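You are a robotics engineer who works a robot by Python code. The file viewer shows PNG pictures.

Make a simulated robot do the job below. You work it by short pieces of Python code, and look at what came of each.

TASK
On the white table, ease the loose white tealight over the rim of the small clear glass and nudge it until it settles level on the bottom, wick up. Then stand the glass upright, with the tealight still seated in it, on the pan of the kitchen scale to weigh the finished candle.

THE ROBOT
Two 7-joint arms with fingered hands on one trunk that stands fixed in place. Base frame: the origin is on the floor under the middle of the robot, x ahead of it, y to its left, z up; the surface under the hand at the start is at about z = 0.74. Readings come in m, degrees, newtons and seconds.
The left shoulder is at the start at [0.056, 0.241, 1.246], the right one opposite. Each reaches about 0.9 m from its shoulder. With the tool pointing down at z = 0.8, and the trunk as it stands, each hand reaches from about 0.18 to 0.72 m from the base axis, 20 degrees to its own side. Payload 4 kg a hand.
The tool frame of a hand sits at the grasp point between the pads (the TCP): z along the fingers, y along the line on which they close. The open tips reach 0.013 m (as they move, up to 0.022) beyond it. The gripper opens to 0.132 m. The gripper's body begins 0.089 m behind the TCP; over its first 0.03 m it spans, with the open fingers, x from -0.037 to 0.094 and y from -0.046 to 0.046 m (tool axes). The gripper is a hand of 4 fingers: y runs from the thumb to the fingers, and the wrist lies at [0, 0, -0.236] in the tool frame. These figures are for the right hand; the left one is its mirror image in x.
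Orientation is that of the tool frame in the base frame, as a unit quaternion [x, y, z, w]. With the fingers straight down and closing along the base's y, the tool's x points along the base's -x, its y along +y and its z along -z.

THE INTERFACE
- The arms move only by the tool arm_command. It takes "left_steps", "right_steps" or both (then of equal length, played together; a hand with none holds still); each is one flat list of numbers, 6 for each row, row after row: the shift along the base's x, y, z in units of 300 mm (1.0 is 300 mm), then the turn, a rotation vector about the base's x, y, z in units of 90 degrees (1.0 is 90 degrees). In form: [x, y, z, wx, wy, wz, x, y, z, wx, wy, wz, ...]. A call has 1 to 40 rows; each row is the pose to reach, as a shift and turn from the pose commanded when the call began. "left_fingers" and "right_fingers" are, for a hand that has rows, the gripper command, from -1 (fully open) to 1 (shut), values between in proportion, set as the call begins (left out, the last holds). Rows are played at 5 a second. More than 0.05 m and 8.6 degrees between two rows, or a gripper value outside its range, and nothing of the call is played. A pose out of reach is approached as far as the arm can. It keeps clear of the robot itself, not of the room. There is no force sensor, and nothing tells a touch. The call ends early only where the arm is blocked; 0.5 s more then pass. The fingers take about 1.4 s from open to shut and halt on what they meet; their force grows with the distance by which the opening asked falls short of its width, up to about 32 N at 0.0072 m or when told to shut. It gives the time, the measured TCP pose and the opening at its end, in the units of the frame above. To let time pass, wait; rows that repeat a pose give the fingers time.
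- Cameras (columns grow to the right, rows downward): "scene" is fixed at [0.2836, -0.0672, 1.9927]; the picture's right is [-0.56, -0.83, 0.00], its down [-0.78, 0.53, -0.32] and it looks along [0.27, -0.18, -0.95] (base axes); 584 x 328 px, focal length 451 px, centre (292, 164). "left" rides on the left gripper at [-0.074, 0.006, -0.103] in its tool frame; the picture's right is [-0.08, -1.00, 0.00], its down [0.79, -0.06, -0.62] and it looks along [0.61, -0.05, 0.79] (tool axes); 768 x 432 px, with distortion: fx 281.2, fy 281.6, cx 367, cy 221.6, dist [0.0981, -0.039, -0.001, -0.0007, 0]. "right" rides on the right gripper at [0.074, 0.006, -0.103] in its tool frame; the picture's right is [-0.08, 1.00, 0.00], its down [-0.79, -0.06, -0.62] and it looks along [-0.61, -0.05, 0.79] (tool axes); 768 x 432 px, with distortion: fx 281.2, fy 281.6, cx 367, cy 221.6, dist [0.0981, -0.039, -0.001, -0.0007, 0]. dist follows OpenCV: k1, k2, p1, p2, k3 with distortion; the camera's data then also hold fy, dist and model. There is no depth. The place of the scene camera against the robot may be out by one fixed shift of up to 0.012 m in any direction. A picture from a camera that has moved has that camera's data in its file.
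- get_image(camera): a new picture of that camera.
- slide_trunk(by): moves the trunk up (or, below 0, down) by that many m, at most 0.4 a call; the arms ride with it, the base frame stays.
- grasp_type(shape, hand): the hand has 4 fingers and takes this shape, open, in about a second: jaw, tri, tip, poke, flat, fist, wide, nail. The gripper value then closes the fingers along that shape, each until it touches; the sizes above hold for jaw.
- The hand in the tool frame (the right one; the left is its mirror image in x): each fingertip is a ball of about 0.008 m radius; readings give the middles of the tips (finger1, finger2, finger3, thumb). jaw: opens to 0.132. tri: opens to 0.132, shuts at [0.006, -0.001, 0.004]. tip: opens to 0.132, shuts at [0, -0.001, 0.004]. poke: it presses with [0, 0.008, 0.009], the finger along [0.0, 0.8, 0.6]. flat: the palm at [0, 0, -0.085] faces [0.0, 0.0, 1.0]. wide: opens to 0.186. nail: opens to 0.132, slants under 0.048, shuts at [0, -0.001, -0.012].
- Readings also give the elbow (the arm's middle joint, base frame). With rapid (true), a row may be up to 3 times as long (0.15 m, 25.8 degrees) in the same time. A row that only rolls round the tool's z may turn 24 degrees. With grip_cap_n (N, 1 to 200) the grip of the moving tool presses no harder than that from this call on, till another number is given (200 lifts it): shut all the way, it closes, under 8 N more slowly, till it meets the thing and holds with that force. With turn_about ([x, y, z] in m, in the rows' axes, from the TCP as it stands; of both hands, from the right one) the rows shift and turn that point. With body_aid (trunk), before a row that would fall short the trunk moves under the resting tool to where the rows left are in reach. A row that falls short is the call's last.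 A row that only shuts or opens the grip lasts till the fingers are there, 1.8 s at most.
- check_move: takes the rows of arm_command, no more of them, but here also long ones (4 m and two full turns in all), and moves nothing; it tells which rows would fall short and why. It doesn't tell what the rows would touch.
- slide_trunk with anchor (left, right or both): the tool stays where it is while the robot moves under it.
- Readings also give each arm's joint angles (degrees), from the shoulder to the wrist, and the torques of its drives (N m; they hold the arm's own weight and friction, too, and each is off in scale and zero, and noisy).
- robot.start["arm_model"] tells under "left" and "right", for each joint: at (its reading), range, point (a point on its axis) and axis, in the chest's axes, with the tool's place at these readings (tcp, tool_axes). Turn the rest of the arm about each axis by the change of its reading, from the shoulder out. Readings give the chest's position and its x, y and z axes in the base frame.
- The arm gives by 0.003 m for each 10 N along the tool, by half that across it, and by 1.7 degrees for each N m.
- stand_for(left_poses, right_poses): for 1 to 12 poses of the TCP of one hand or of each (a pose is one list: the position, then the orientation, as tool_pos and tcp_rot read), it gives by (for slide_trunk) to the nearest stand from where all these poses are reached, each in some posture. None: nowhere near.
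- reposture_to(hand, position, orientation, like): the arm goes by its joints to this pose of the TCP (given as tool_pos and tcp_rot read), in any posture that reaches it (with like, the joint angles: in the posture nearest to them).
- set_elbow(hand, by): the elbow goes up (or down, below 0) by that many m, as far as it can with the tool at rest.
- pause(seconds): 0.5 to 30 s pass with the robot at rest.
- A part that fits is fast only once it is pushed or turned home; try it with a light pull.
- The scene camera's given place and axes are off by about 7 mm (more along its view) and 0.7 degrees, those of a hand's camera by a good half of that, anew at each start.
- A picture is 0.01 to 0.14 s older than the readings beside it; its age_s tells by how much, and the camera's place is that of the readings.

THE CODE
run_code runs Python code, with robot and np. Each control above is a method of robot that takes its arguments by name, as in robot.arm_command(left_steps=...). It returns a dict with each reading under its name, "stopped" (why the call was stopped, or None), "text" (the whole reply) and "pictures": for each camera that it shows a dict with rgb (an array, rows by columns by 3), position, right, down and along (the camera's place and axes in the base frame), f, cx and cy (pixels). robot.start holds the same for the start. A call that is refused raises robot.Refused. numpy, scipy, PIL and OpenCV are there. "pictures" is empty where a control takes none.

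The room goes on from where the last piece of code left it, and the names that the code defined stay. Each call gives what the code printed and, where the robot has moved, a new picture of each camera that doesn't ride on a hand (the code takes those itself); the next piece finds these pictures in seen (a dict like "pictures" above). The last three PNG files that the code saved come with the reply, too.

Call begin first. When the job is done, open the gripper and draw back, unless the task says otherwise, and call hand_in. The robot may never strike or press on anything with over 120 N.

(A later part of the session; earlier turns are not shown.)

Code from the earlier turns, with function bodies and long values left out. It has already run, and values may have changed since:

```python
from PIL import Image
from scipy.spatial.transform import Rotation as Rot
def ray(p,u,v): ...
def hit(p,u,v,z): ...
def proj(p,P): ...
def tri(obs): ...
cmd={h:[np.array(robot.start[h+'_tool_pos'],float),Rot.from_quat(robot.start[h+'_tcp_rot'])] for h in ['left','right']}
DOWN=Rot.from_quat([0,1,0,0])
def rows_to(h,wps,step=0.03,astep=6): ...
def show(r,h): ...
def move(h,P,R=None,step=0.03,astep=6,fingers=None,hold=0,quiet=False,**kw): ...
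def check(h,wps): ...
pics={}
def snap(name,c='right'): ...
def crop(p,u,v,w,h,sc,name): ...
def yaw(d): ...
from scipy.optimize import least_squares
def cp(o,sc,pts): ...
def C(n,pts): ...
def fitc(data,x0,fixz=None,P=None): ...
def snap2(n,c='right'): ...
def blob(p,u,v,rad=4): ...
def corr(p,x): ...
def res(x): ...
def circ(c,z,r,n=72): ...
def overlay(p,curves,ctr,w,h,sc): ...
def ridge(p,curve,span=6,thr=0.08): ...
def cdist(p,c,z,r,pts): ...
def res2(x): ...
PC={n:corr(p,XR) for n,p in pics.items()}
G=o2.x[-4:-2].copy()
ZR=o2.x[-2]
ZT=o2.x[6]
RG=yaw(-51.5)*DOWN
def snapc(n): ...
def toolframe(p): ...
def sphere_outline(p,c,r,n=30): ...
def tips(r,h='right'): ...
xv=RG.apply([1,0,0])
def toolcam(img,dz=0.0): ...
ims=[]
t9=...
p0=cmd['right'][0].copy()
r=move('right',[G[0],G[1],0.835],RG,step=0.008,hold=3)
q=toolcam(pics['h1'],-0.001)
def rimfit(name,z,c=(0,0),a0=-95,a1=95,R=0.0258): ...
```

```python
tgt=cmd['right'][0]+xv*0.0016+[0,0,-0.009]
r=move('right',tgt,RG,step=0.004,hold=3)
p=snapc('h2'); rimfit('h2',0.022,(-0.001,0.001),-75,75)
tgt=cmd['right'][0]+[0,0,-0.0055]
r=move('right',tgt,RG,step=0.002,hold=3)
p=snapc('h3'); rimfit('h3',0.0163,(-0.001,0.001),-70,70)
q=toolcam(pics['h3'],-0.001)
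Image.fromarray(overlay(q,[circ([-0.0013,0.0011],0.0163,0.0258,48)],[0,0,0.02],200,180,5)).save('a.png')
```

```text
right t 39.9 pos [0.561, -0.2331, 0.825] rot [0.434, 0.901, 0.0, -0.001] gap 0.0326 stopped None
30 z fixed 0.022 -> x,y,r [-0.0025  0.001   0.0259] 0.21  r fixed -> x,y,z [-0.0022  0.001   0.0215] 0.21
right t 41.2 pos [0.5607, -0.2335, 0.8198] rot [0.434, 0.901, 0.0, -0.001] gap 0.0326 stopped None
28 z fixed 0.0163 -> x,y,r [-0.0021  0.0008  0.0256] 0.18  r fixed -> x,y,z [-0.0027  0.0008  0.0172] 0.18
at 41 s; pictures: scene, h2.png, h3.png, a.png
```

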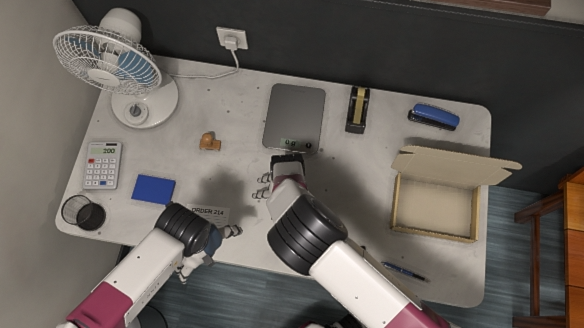

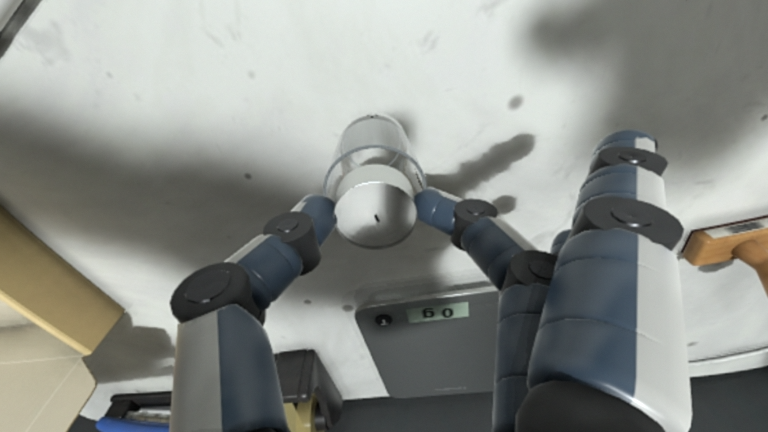

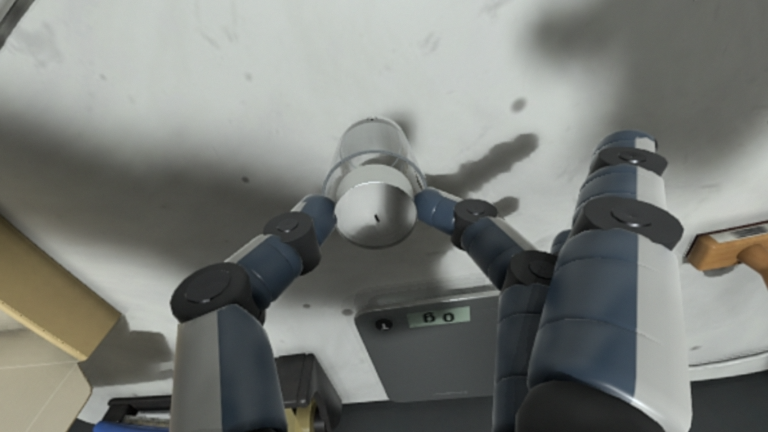

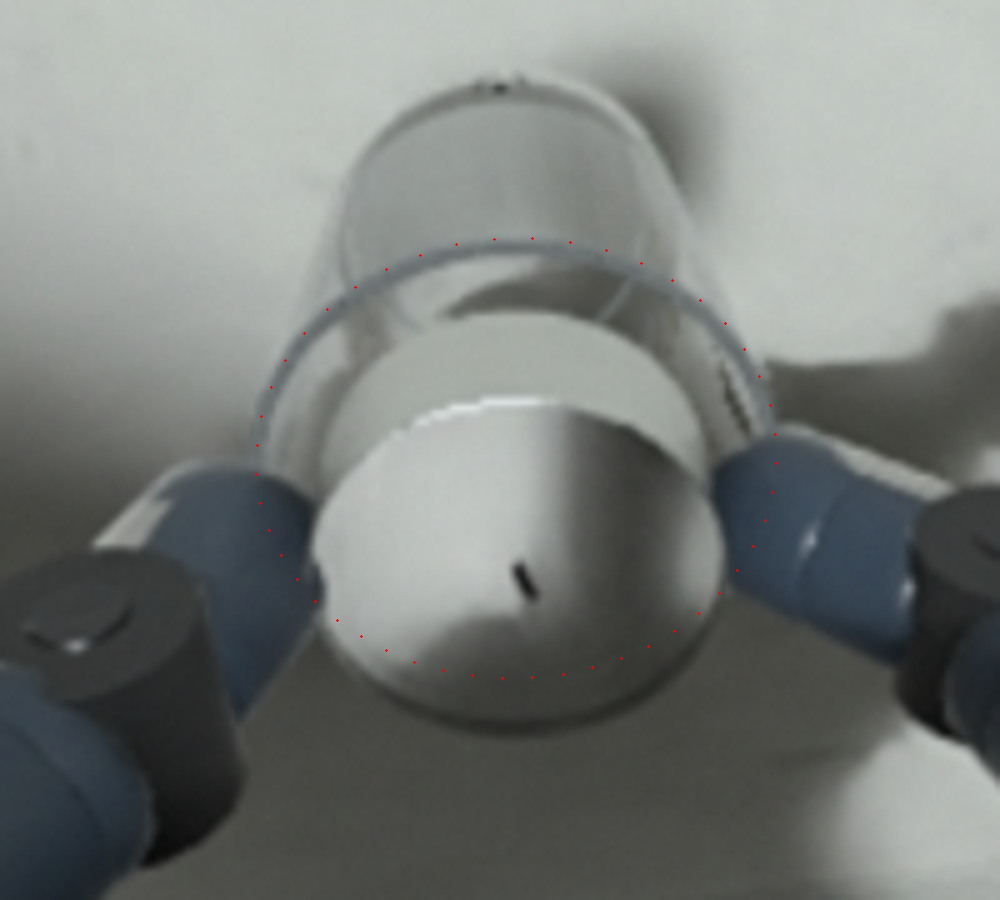

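```python
tgt=cmd['right'][0]-xv*0.0008+[0,0,-0.0012]
r=move('right',tgt,RG,step=0.002,hold=3)
p=snapc('h4'); rimfit('h4',0.015,(-0.001,0.001),-70,70)
r=move('right',tgt,RG,fingers=0.3,hold=5)
p=snapc('h5')
r=move('right',tgt+[0,0,0.025],RG,step=0.01)
r=move('right',tgt+[0,0,0.025]-xv*0.06,RG,step=0.02,hold=2)
p=snapc('h6')
Image.fromarray(overlay(p,[],[*G,0.775],170,170,6)).save('a.png')
```

```text
right t 42.1 pos [0.5624, -0.2341, 0.8198] rot [0.434, 0.901, 0.0, -0.001] gap 0.0326 stopped None
30 z fixed 0.015 -> x,y,r [-0.0009  0.0005  0.0255] 0.22  r fixed -> x,y,z [-0.0018  0.0005  0.0164] 0.22
right t 44.7 pos [0.5624, -0.234, 0.8198] rot [0.434, 0.901, 0.0, -0.001] gap 0.0442 stopped None
right t 45.8 pos [0.5629, -0.2336, 0.8438] rot [0.434, 0.901, 0.0, 0.0] gap 0.0442 stopped None
right t 47.0 pos [0.6004, -0.2834, 0.8445] rot [0.434, 0.901, 0.0, -0.001] gap 0.0442 stopped None
at 47 s; pictures: scene, h5.png, h6.png, a.png
```

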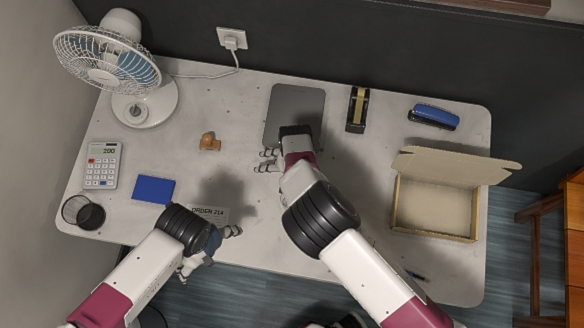

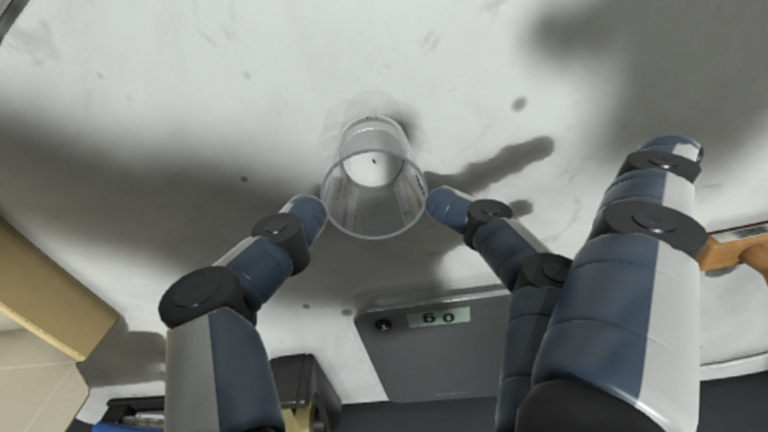

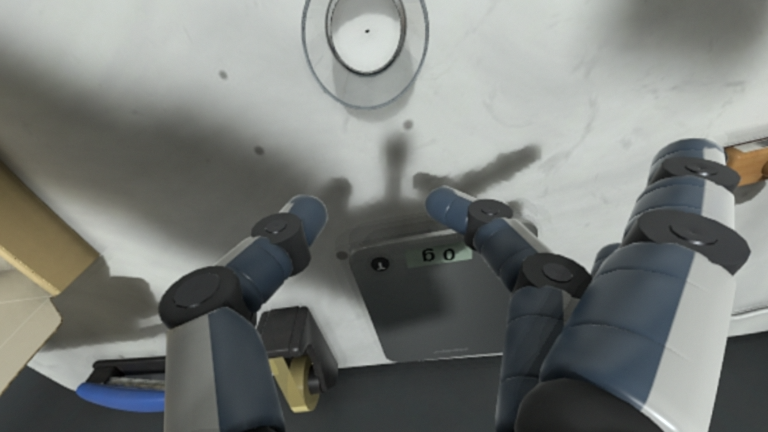

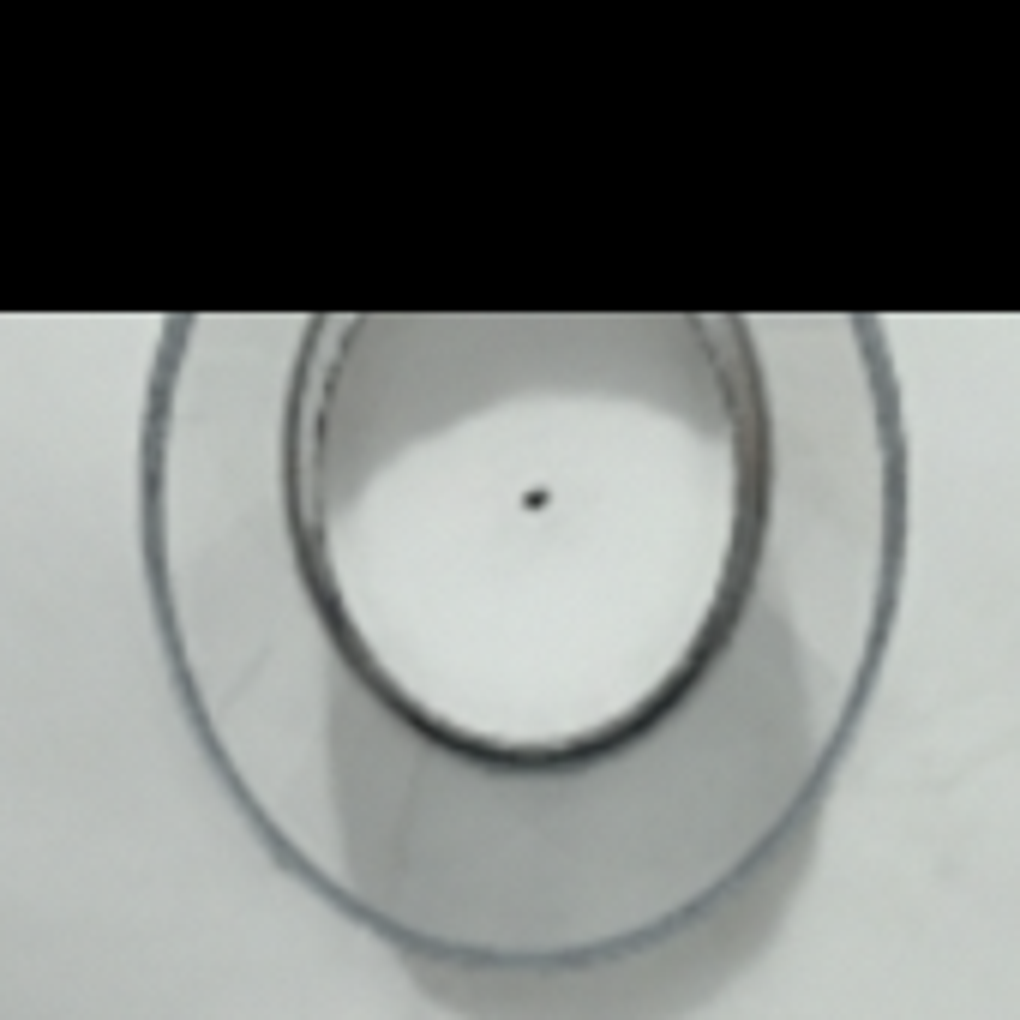

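```python
move('right',[0.58,-0.26,0.87],RG,step=0.02)
r=robot.grasp_type(shape='jaw',hand='right')
RS=Rot.from_euler('y',-30,degrees=True)*DOWN
check('right',[([0.49,-0.235,0.87],DOWN),([0.49,-0.235,0.87],RS),([0.50,-0.235,0.79],RS)])
move('right',[0.49,-0.235,0.87],DOWN,fingers=-1)
move('right',[0.49,-0.235,0.87],RS)
r=move('right',[0.50,-0.235,0.79],RS,step=0.015,hold=2)
p=snapc('s1')
Image.fromarray(np.hstack([overlay(p,[],[*G,0.77],120,140,6),overlay(p,[circ(G,ZR,0.0258,36),circ(G,ZT,0.0225,36),circ(G,ZT+0.0205,0.0188,36)],[*G,0.77],120,140,6)])).save('a.png')
```

```text
right t 47.9 pos [0.5806, -0.2626, 0.8707] rot [0.434, 0.901, 0.0, 0.0] gap 0.0442 stopped None
every row is in reach
right fingertips at the last pose, as now bent (base frame): [[0.483, -0.161, 0.773], [0.503, -0.164, 0.784], [0.522, -0.161, 0.796], [0.502, -0.309, 0.786]]
right t 51.1 pos [0.4893, -0.2362, 0.8703] rot [0.0, 1.0, -0.001, -0.003] gap 0.1312 stopped None
right t 52.7 pos [0.4895, -0.2347, 0.8702] rot [-0.001, 0.966, -0.001, 0.259] gap 0.1312 stopped None
right t 54.3 pos [0.4996, -0.2368, 0.788] rot [-0.001, 0.966, 0.0, 0.258] gap 0.1312 stopped None
at 54 s; pictures: scene, s1.png, a.png
```

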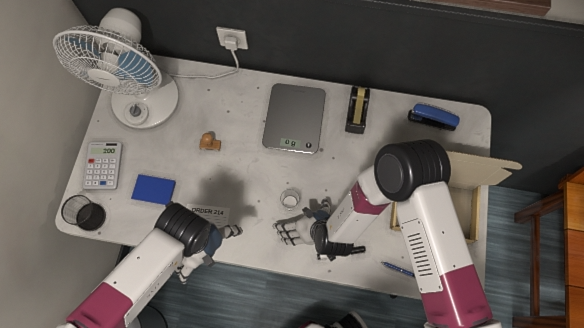

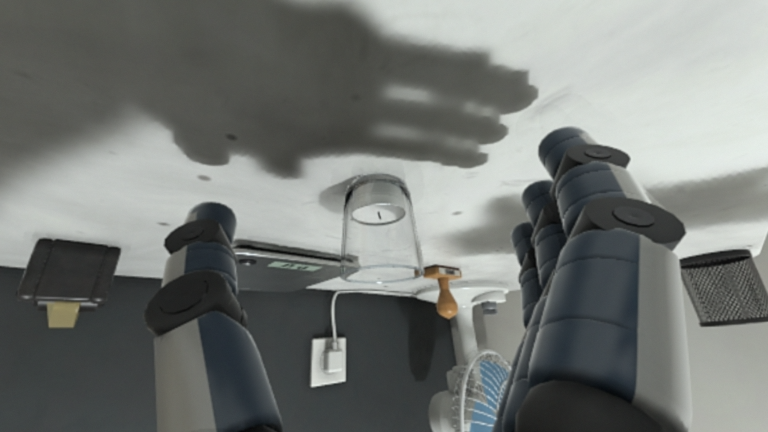

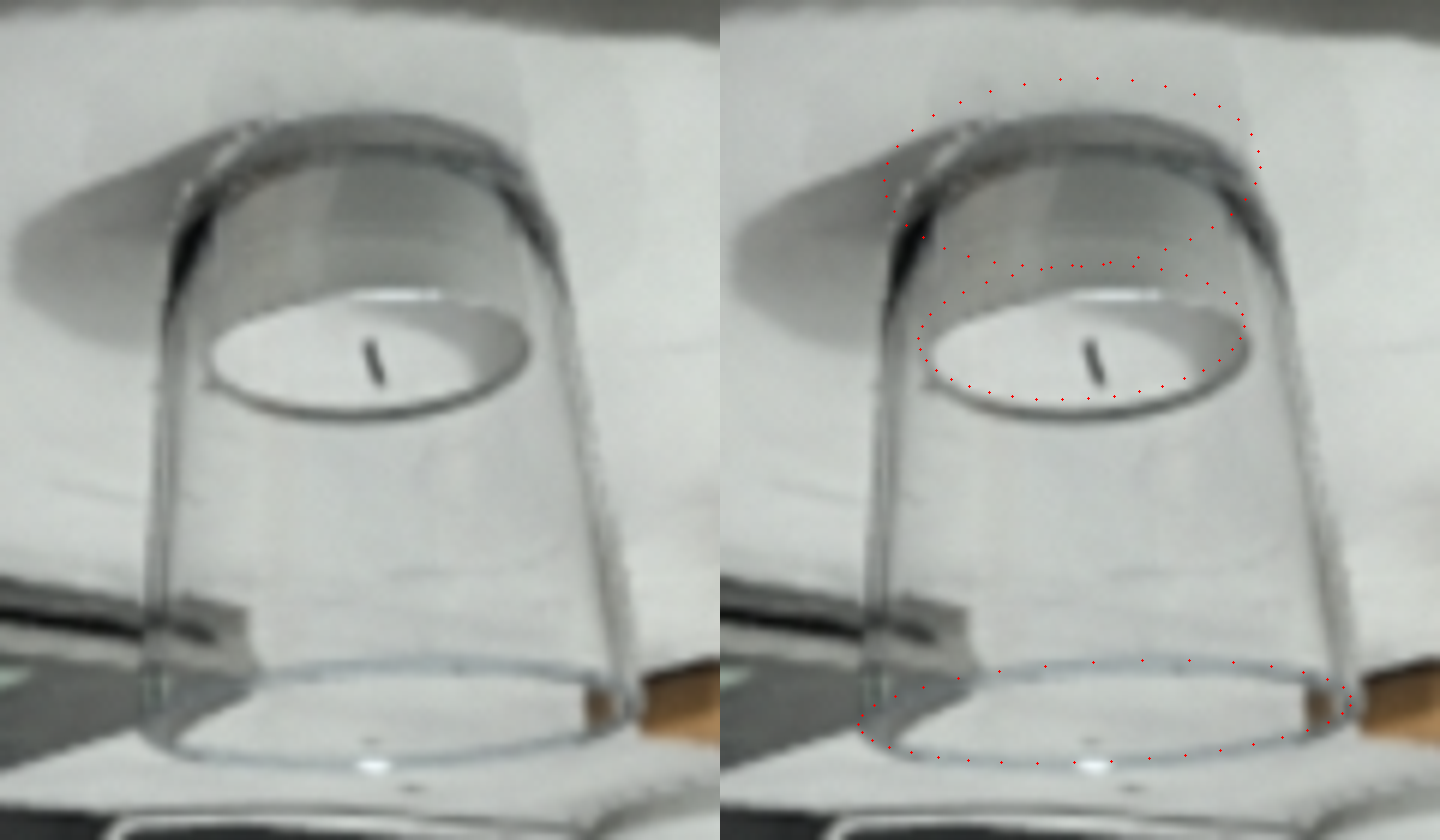

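```python
def org(p,ctr,w,h):
    u,v=proj(p,ctr)[0]; return (int(u-w/2),int(v-h/2))
os1=org(PC['s1'],[*G,0.77],120,140)
tp1=np.array(cp(os1,6,[(208,358),(235,393),(290,412),(360,417),(440,408),(500,386),(531,350),(500,314),(440,297),(380,292),(300,302),(240,325)]))
rim1=np.array(cp(os1,6,[(143,725),(180,753),(280,768),(375,766),(500,753),(600,730),(635,705),(590,680),(460,663),(330,668)]))
def c3(x,r,n=180):
    R=Rot.from_rotvec([x[3],x[4],0]); return x[:3]+R.apply(circ([0,0],0,r,n))
def cd3(p,cv,pts):
    q=proj(p,cv); n=len(q); d=np.linalg.norm(pts[:,None]-q[None],axis=2); i=d.argmin(1)
    t=q[(i+1)%n]-q[i-1]; nrm=np.stack([t[:,1],-t[:,0]],1)/np.linalg.norm(t,axis=1)[:,None]
    return ((pts-q[i])*nrm).sum(1)
f=least_squares(lambda x:cd3(PC['s1'],c3(x,0.0188),tp1),[*G,0.762,0,0],x_scale=[.001]*3+[.02]*2); print('tea',f.x[:3],np.degrees(f.x[3:]),np.abs(f.fun).mean())
f=least_squares(lambda x:cd3(PC['s1'],c3(x,0.0258),rim1),[*G,0.804,0,0],x_scale=[.001]*3+[.02]*2); print('rim',f.x[:3],np.degrees(f.x[3:]),np.abs(f.fun).mean())
ims=[]
for n in ['v2','v3','v6','v7','h1']:
    a=overlay(PC[n],[],[*G,0.745],80,90,5); b=overlay(PC[n],[circ(G,0.745,0.0185,30)],[*G,0.745],80,90,5); ims.append(np.vstack([a,b]))
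Image.fromarray(np.hstack(ims)).save('a.png')
for n in ['v2','v3','v6','v7','h1']: print(n,org(PC[n],[*G,0.745],80,90))
```

```text
tea [ 0.56612679 -0.23383723  0.76058354] [0.93082771 0.91498937] 0.07991876843029135
rim [ 0.56353626 -0.23429454  0.80344593] [ 0.00240575 -0.20562613] 0.18906304191860457
v2 (373, 121)
v3 (379, 16)
v6 (377, 92)
v7 (325, 44)
h1 (331, 90)
at 54 s; pictures: a.png
```

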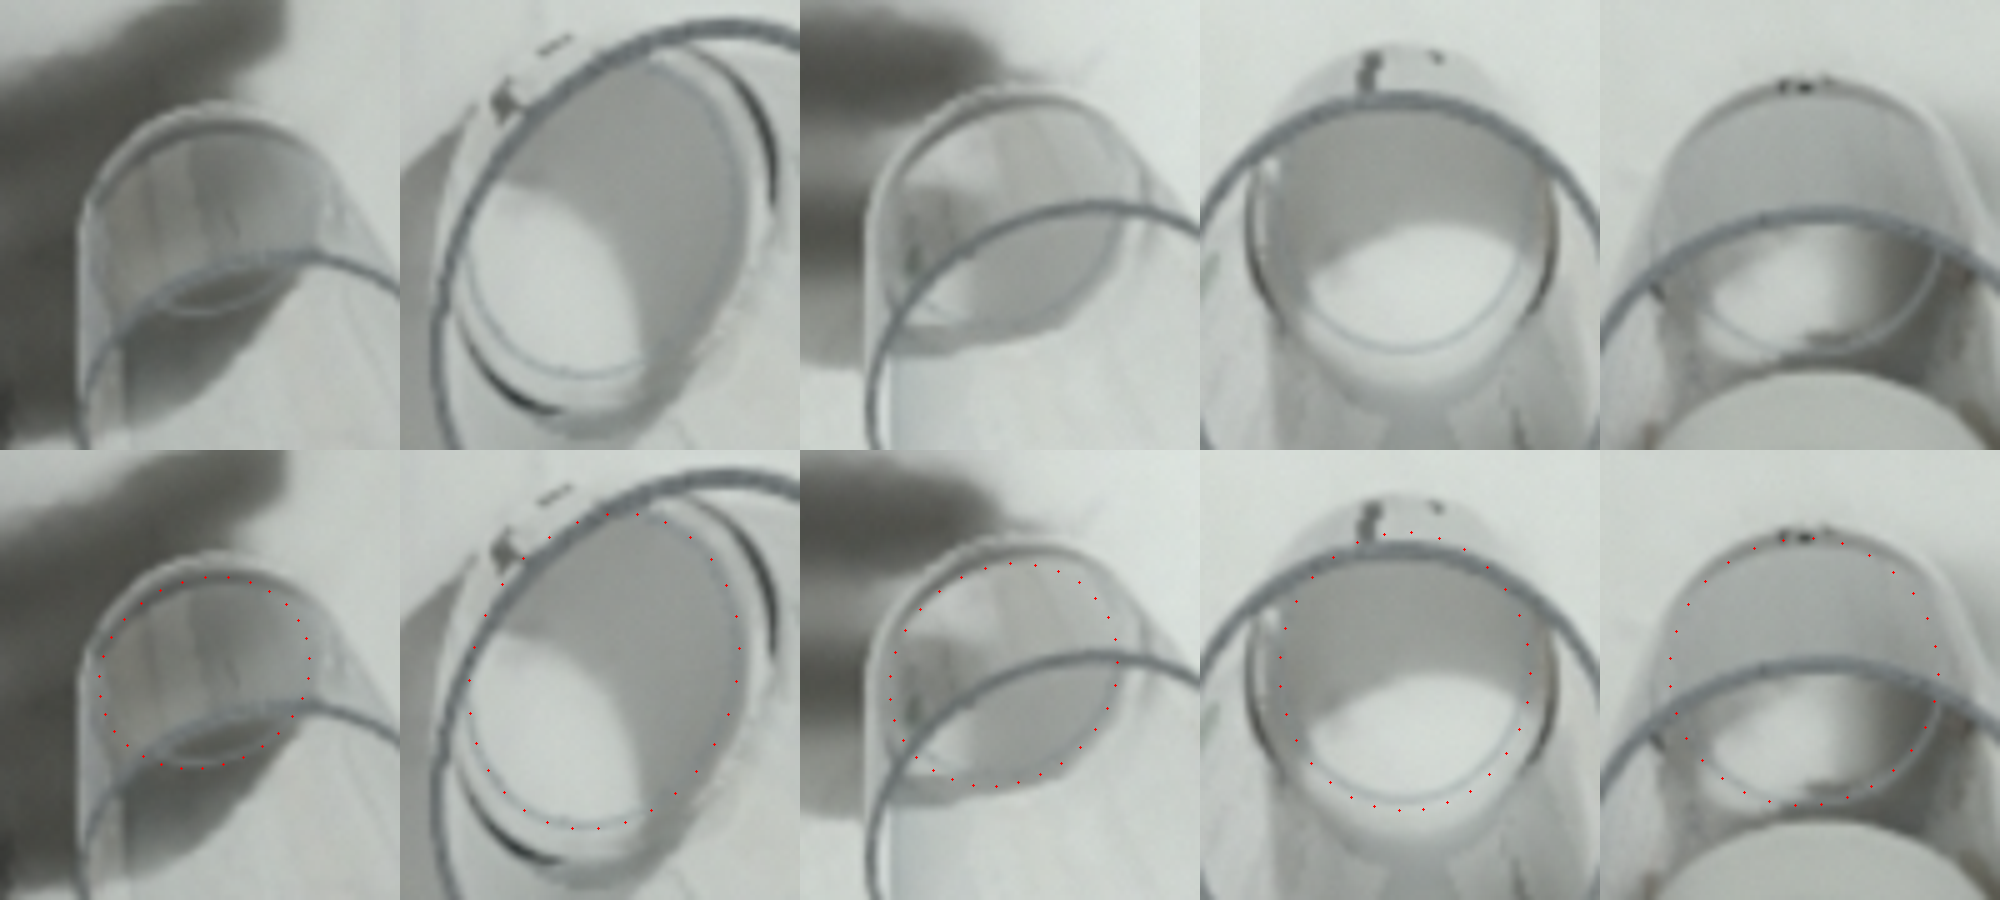

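```python
B,e=tri([(PC['v1'],316,239.5),(PC['v2'],283,272.5),(PC['v3'],260.5,216.5),(PC['v4'],292.5,321.5),(PC['v6'],168,107.5),(PC['v7'],377,270.5),(PC['g3'],404.5,243.5),(PC['h6'],379.5,264)])
print(B,e)
crop(PC['v7'],435,295,190,150,5,'a'); crop(PC['g3'],480,270,240,190,4,'b')
for u,v in [(352,251),(506,229),(503,348),(386,357),(428,261)]: print(hit(PC['v7'],u,v,B[2]))
```

```text
[ 0.67412469 -0.38028999  0.75881968] [array([ 0.2, -1.1]), array([-0.3, -0.2]), array([0.8, 0.1]), array([ 0.1, -0.2]), array([0.4, 1.3]), array([1. , 0.5]), array([-1.5,  1.3]), array([-0.1,  0.2])]
crop origin 340 220 scale 5
crop origin 360 175 scale 4
[ 0.63393772 -0.36999554  0.75881968]
[ 0.74257348 -0.26275639  0.75881968]
[ 0.91015583 -0.41273641  0.75881968]
[ 0.79030559 -0.5284516   0.75881968]
[ 0.70988262 -0.33758608  0.75881968]
at 54 s; pictures: a.png, b.png
```

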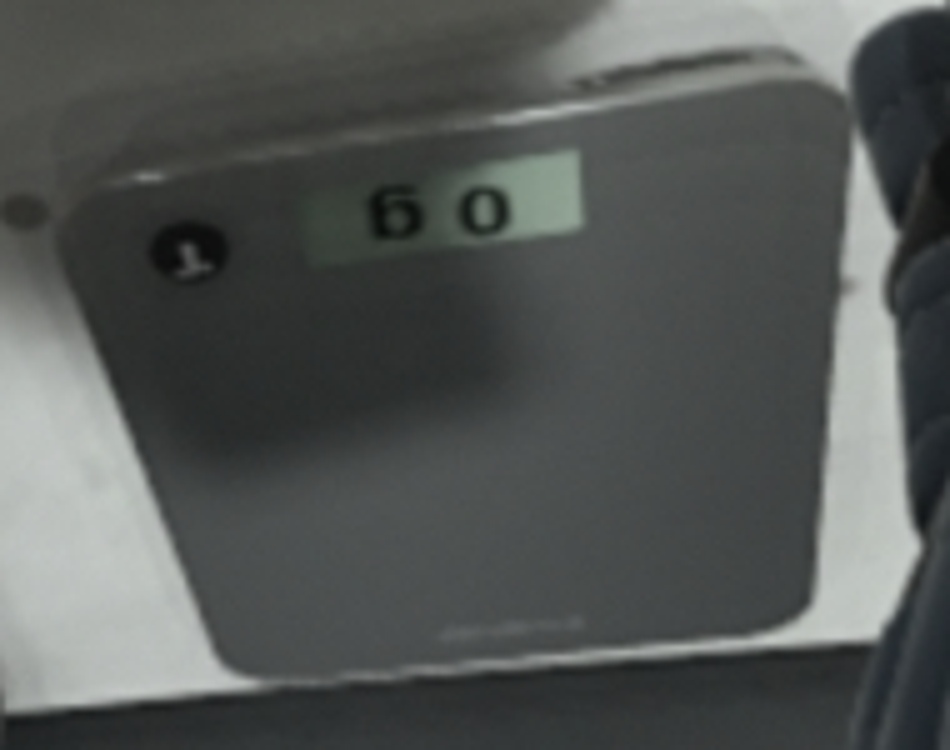

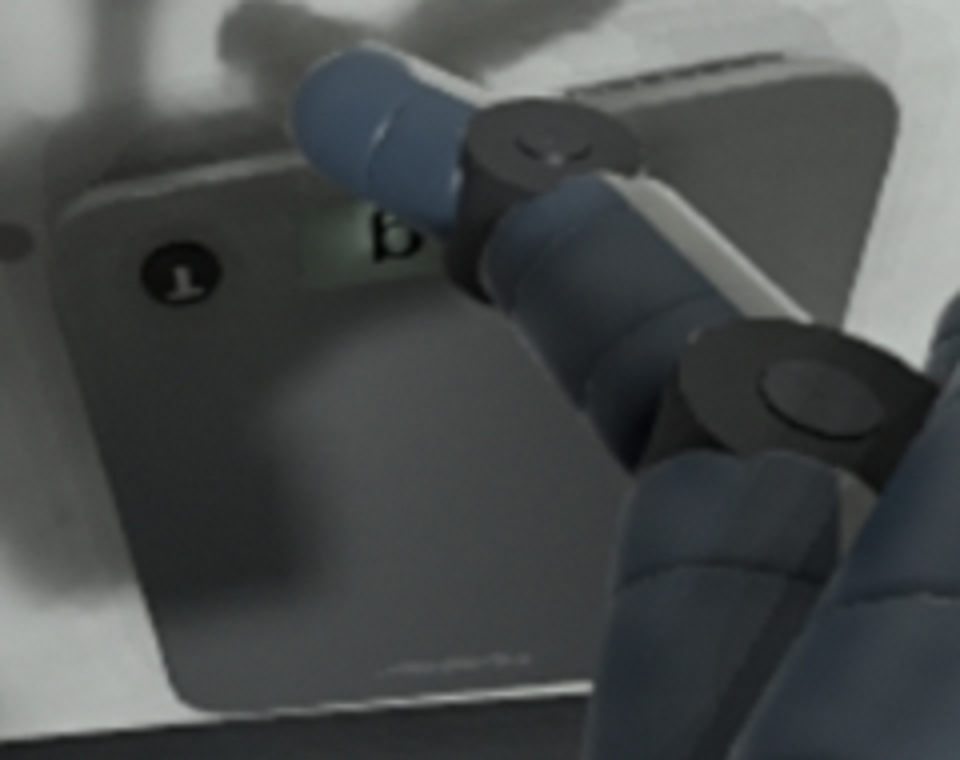

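```python
S=np.array([0.773,-0.399])
r=move('right',[0.50,-0.235,0.87],RS,step=0.02)
for tilt in [0,15,25,30,35,40]:
    R=yaw(-12)*Rot.from_euler('y',-tilt,degrees=True)*DOWN
    print('== tilt',tilt)
    check('right',[([*G,0.85],R),([*S,0.85],R),([*S,0.80],R)])
    print(robot.stand_for(right_poses=[[*S,0.80]+list(R.as_quat()),[*S,0.86]+list(R.as_quat()),[*G,0.78]+list(R.as_quat())])['text'])
print(r['text'])
```

```text
right t 55.6 pos [0.5006, -0.2361, 0.8703] rot [0.0, 0.966, 0.0, 0.258] gap 0.1312 stopped None
== tilt 0
right hand would fall short: row 9, 10, 11, 12 (row 9: the arm is stretched; short by 0.01 m and 0.0 degrees; the last pose is in reach with the trunk moved by -0.25 m; with body_aid the robot looks for a place from which the rows are in reach)
right fingertips at the last pose, as now bent (base frame): [[0.766, -0.323, 0.794], [0.788, -0.328, 0.794], [0.811, -0.332, 0.794], [0.757, -0.474, 0.796]]
by: -0.2
== tilt 15
right hand would fall short: row 9, 10 (row 9: the arm is stretched; short by 0.032 m and 0.0 degrees; the last pose is in reach with the trunk moved by -0.15 m; with body_aid the robot looks for a place from which the rows are in reach)
right fingertips at the last pose, as now bent (base frame): [[0.768, -0.323, 0.789], [0.79, -0.328, 0.794], [0.811, -0.333, 0.8], [0.758, -0.475, 0.796]]
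by: -0.2
== tilt 25
right hand would fall short: row 9 (row 9: the arm is stretched; short by 0.023 m and 0.0 degrees; the last pose is in reach with the trunk moved by -0.1 m; with body_aid the robot looks for a place from which the rows are in reach)
right fingertips at the last pose, as now bent (base frame): [[0.77, -0.324, 0.785], [0.79, -0.328, 0.795], [0.811, -0.332, 0.804], [0.758, -0.475, 0.797]]
by: -0.2
== tilt 30
every row is in reach
right fingertips at the last pose, as now bent (base frame): [[0.771, -0.324, 0.783], [0.791, -0.328, 0.795], [0.81, -0.332, 0.806], [0.759, -0.475, 0.797]]
by: -0.2
== tilt 35
every row is in reach
right fingertips at the last pose, as now bent (base frame): [[0.773, -0.324, 0.782], [0.791, -0.328, 0.795], [0.81, -0.332, 0.808], [0.759, -0.475, 0.797]]
by: -0.2
== tilt 40
every row is in reach
right fingertips at the last pose, as now bent (base frame): [[0.774, -0.325, 0.781], [0.792, -0.328, 0.795], [0.809, -0.332, 0.81], [0.759, -0.475, 0.797]]
by: -0.1
clock: 55.6
left_tool_pos: [0.5154, 0.0072, 1.0241]
left_tcp_rot: [0.0, 1.0, 0.0, 0.0]
left_finger_gap: 0.1317
left_shape: jaw
left_fingertips: [[-0.0231, 0.074, 0.0052], [-0.0002, 0.0739, 0.0056], [0.0226, 0.0745, 0.0052], [0.0, -0.076, 0.0046]]
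left_joint angles: [119.2, 7.8, 56.4, 88.6, 121.2, 64.7, -24.6]
left_joint torques: [20.12, 3.1, 5.53, -3.35, 0.06, -0.15, 0.15]
left_elbow: [0.3681, 0.2645, 1.3837]
right_tool_pos: [0.5006, -0.2361, 0.8703]
right_tcp_rot: [0.0, 0.966, 0.0, 0.258]
right_finger_gap: 0.1312
right_shape: jaw
right_fingertips: [[0.0226, 0.0744, 0.005], [0.0, 0.0747, 0.0052], [-0.0235, 0.0748, 0.0046], [-0.0001, -0.0756, 0.0035]]
right_joint angles: [119.5, 22.6, 15.9, 124.0, -155.2, -38.7, 47.0]
right_joint torques: [14.67, -2.05, 3.22, -1.66, -0.13, -0.29, 0.05]
right_elbow: [0.3526, -0.3647, 1.3615]
right joints allow a turn about the tool's z of: [180.0, -230.0]
trunk travel left (down, up): [-0.251, 0.1]
chest position: [0.0378, -0.0004, 1.2408]
chest axes: [[0.9996, 0.0, -0.0296], [0.0, 1.0, 0.0001], [0.0296, -0.0001, 0.9996]]
at 56 s; pictures: scene
```

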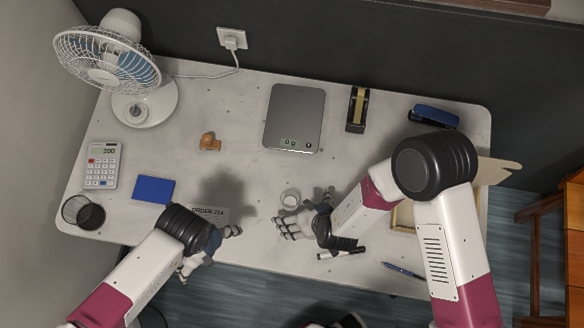

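```python
RP=yaw(-20)*DOWN
r=move('right',[0.52,-0.24,0.90],RP,step=0.02)
r=robot.slide_trunk(by=-0.1,anchor='both'); print(r['text'])
snap2('l1','left')
```

```text
right t 57.7 pos [0.5202, -0.2393, 0.8997] rot [0.174, 0.985, 0.001, -0.001] gap 0.1312 stopped None
clock: 60.0
left_tool_pos: [0.5166, 0.0076, 1.0262]
left_tcp_rot: [-0.001, 1.0, 0.0, 0.001]
left_finger_gap: 0.1317
left_shape: jaw
left_fingertips: [[-0.0231, 0.074, 0.0052], [-0.0002, 0.0739, 0.0056], [0.0226, 0.0745, 0.0052], [0.0, -0.076, 0.0046]]
left_joint angles: [139.0, 12.4, 64.8, 95.0, 126.2, 74.2, -20.8]
left_joint torques: [16.94, 1.74, 4.74, -4.82, -0.03, -0.05, 0.09]
left_elbow: [0.3811, 0.2865, 1.3323]
right_tool_pos: [0.5198, -0.24, 0.9015]
right_tcp_rot: [0.174, 0.985, -0.001, 0.0]
right_finger_gap: 0.1312
right_shape: jaw
right_fingertips: [[0.0226, 0.0744, 0.005], [0.0, 0.0747, 0.0052], [-0.0235, 0.0748, 0.0046], [-0.0001, -0.0756, 0.0035]]
right_joint angles: [148.0, 30.2, 26.0, 112.6, -57.6, -48.2, -23.2]
right_joint torques: [13.58, -3.67, 5.14, -4.26, 0.06, -0.02, 0.03]
right_elbow: [0.3307, -0.4022, 1.3356]
trunk travel left (down, up): [-0.151, 0.2]
chest position: [0.083, 0.0002, 1.141]
chest axes: [[0.9788, 0.0, -0.2046], [0.0, 1.0, 0.0], [0.2046, 0.0, 0.9788]]
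at 60 s; pictures: scene, l1.png
```

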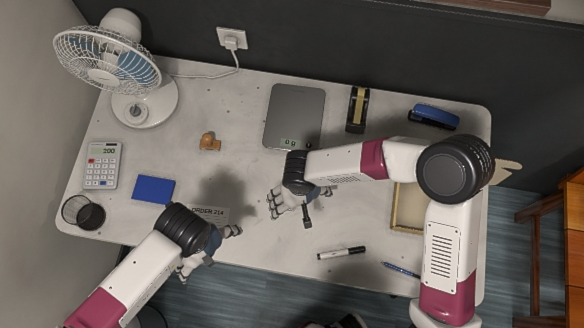

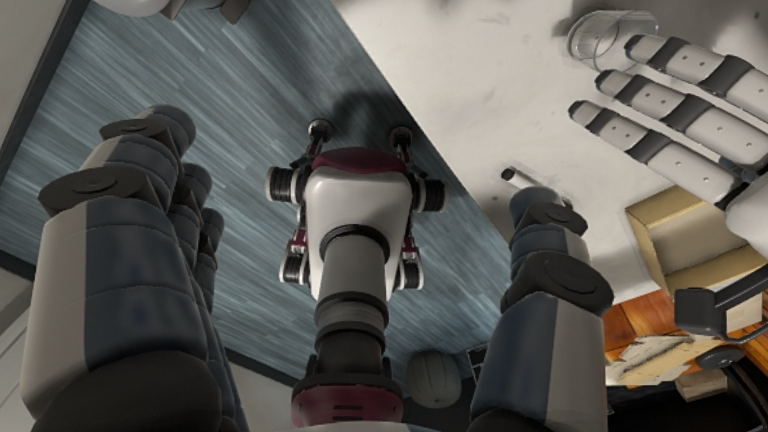

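```python
r=robot.slide_trunk(by=-0.1,anchor='both'); print(r['text'])
for h in ['left','right']: cmd[h]=[np.array(r[h+'_tool_pos']),Rot.from_quat(r[h+'_tcp_rot'])]
snap2('l2','left')
for tilt in [0,10,15]:
    R=yaw(-20)*Rot.from_euler('y',-tilt,degrees=True)*DOWN
    print('== tilt',tilt)
    check('right',[([*G,0.87],R),([*G,0.785],R),([*G,0.85],R),([*S,0.85],R),([*S,0.80],R),([*S,0.89],R)])
```

```text
clock: 62.5
left_tool_pos: [0.5162, 0.0077, 1.0271]
left_tcp_rot: [-0.001, 1.0, 0.0, 0.0]
left_finger_gap: 0.1317
left_shape: jaw
left_fingertips: [[-0.0231, 0.074, 0.0052], [-0.0002, 0.0739, 0.0056], [0.0226, 0.0745, 0.0052], [0.0, -0.076, 0.0046]]
left_joint angles: [164.3, 16.6, 77.4, 99.4, 132.4, 86.0, -13.6]
left_joint torques: [15.47, 1.76, 5.31, -5.28, -0.01, 0.02, 0.01]
left_elbow: [0.421, 0.3099, 1.2628]
right_tool_pos: [0.5194, -0.2394, 0.9008]
right_tcp_rot: [0.174, 0.985, 0.0, -0.001]
right_finger_gap: 0.1312
right_shape: jaw
right_fingertips: [[0.0226, 0.0744, 0.005], [0.0, 0.0747, 0.0052], [-0.0235, 0.0748, 0.0046], [-0.0001, -0.0756, 0.0035]]
right_joint angles: [169.7, 51.3, 50.0, 124.8, -64.2, -76.5, -10.4]
right_joint torques: [11.4, -5.71, 6.4, -3.98, 0.12, -0.04, 0.03]
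right_elbow: [0.3414, -0.4944, 1.1962]
trunk travel left (down, up): [-0.051, 0.3]
chest position: [0.1584, 0.0004, 1.0414]
chest axes: [[0.8708, 0.0, -0.4916], [0.0, 1.0, 0.0], [0.4916, 0.0, 0.8708]]
== tilt 0
every row is in reach
right fingertips at the last pose, as now bent (base frame): [[0.777, -0.322, 0.884], [0.799, -0.33, 0.884], [0.821, -0.338, 0.884], [0.748, -0.471, 0.886]]
== tilt 10
every row is in reach
right fingertips at the last pose, as now bent (base frame): [[0.778, -0.323, 0.88], [0.8, -0.33, 0.884], [0.821, -0.338, 0.888], [0.748, -0.471, 0.886]]
== tilt 15
every row is in reach
right fingertips at the last pose, as now bent (base frame): [[0.779, -0.323, 0.878], [0.8, -0.33, 0.884], [0.821, -0.338, 0.89], [0.748, -0.471, 0.886]]
at 63 s; pictures: scene, l2.png
```

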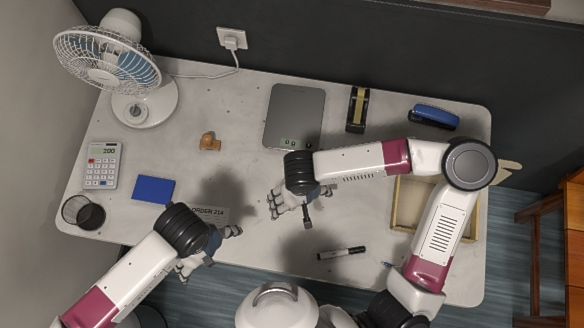

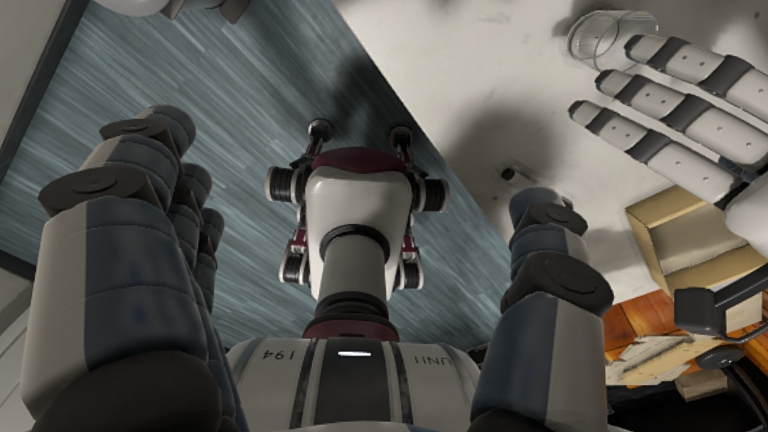

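```python
xv=RP.apply([1,0,0]); yv=RP.apply([0,1,0])
r=move('right',[G[0],G[1],0.88],RP,step=0.02,fingers=-0.25)
r=move('right',[G[0],G[1],0.835],RP,step=0.015,hold=3); print(r['right_fingertips'],r['right_elbow'])
p=snapc('k1'); rimfit('k1',0.031,(0,0),-170,170)
```

```text
right t 64.4 pos [0.5613, -0.2348, 0.8798] rot [0.174, 0.985, -0.001, 0.0] gap 0.0826 stopped None
right t 66.7 pos [0.5631, -0.2359, 0.8334] rot [0.174, 0.985, -0.001, -0.001] gap 0.0827 stopped None
[[0.0232, 0.0493, 0.0048], [0.0001, 0.0487, 0.0045], [-0.0229, 0.0492, 0.0045], [0.0002, -0.0523, 0.0046]] [0.3866, -0.4916, 1.1384]
18 z fixed 0.031 -> x,y,r [0.0022 0.0004 0.0242] 0.72  r fixed -> x,y,z [-0.0026  0.0002  0.0396] 0.72
at 67 s; pictures: scene, k1.png
```

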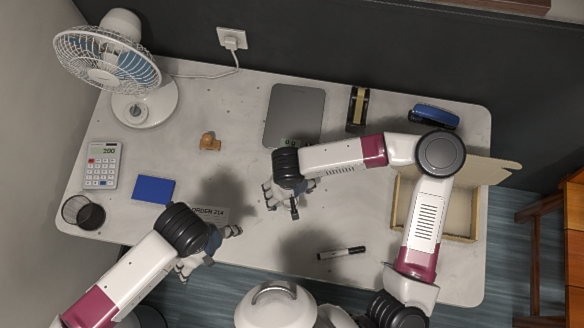

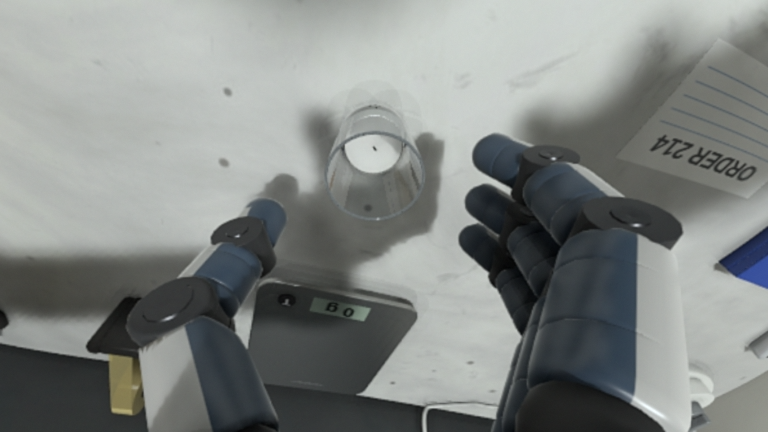

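```python
q=toolcam(pics['k1'],-0.001)
a=overlay(q,[circ([0,0],0.031,0.0258,48)],[0,0,0.04],150,150,5)
r=move('right',[G[0],G[1],0.785],RP,step=0.01,hold=3)
p=snapc('k2'); q=toolcam(pics['k2'],-0.001)
b=overlay(q,[circ([0,0],-0.019,0.0258,48),circ([0,0],0.023,0.0188,36)],[0,0,-0.003],150,150+38,4)
Image.fromarray(a).save('a.png');Image.fromarray(b).save('b.png')
```

```text
right t 68.4 pos [0.564, -0.2348, 0.7844] rot [0.174, 0.985, -0.001, -0.001] gap 0.0827 stopped None
at 68 s; pictures: scene, k2.png, a.png, b.png
```

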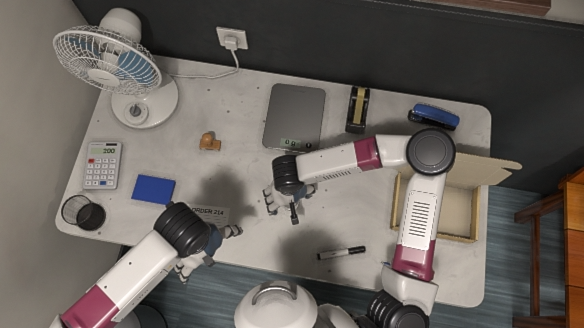

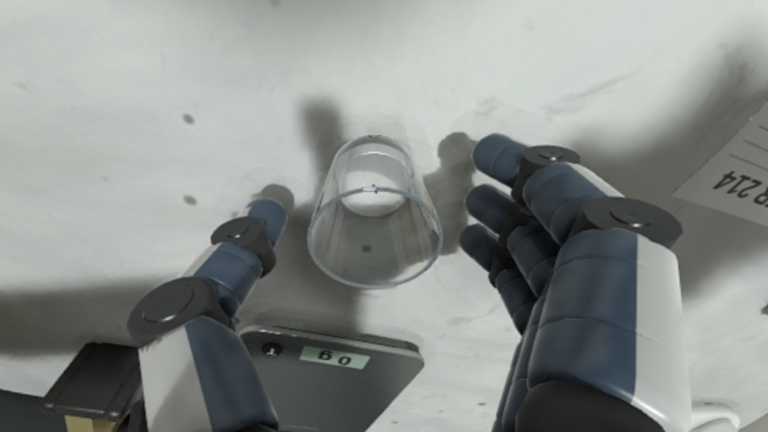

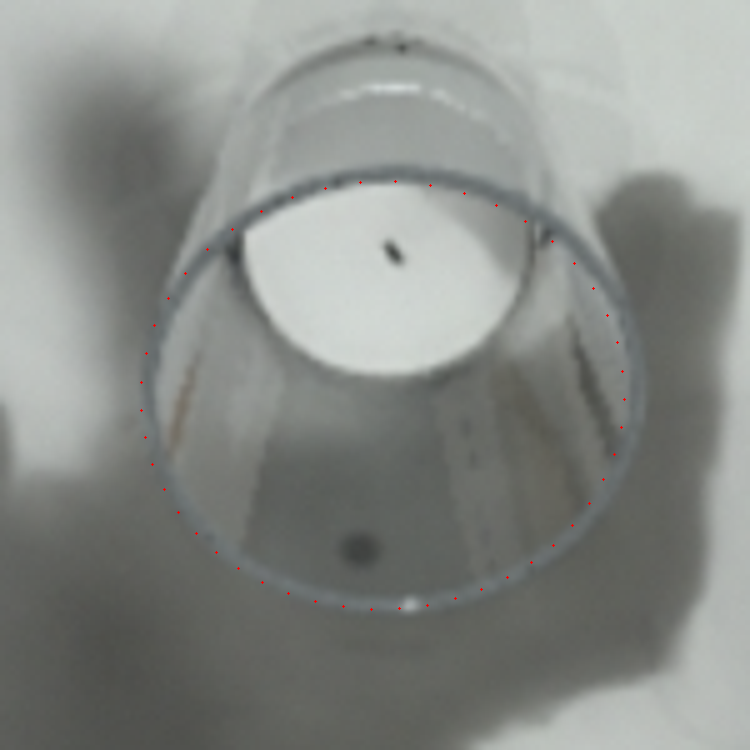

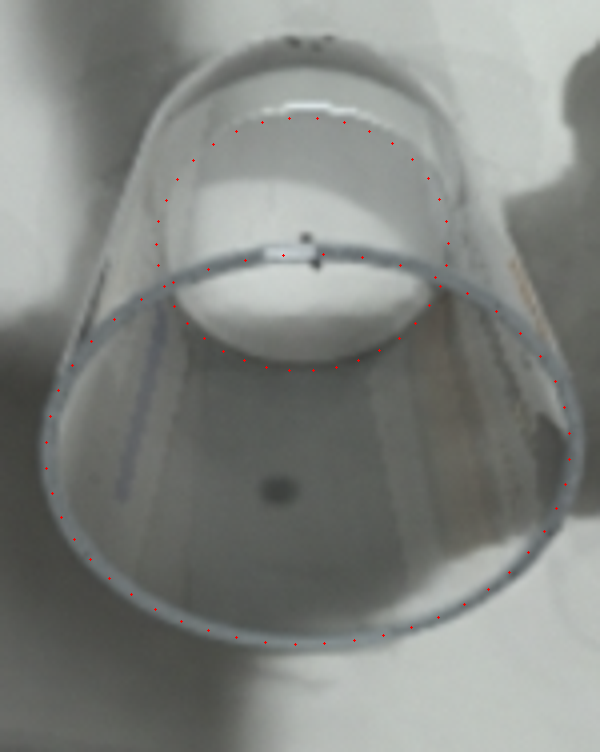

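```python
r=move('right',cmd['right'][0],RP,fingers=1,hold=10,grip_cap_n=7); print(r['right_fingertips'])
p=snapc('k3'); ZG=cmd['right'][0][2]
r=move('right',cmd['right'][0]+[0,0,0.015],RP,step=0.005,hold=2); print(r['right_fingertips'])
p=snapc('k4')
ims=[]
for n in ['k3','k4']:
    q=toolcam(pics[n],-0.001)
    ims.append(overlay(q,[circ([0,0],-0.019,0.0258,48),circ([0,0],0.0245,0.0188,36)],[0,0,-0.003],190,188,4))
Image.fromarray(np.hstack(ims)).save('a.png')
```

```text
right t 73.2 pos [0.564, -0.2347, 0.7846] rot [0.174, 0.985, 0.0, -0.001] gap 0.0386 stopped None
[[0.0224, 0.0071, 0.0044], [0.0004, 0.0153, 0.0061], [-0.0225, 0.006, 0.0035], [0.0008, -0.0472, 0.0043]]
right t 74.3 pos [0.5631, -0.2351, 0.7993] rot [0.174, 0.985, 0.0, -0.001] gap 0.0391 stopped None
[[0.0224, 0.0071, 0.0044], [0.0004, 0.0153, 0.0061], [-0.0227, 0.0059, 0.0043], [0.0008, -0.0472, 0.0043]]
at 74 s; pictures: scene, k3.png, k4.png, a.png
```

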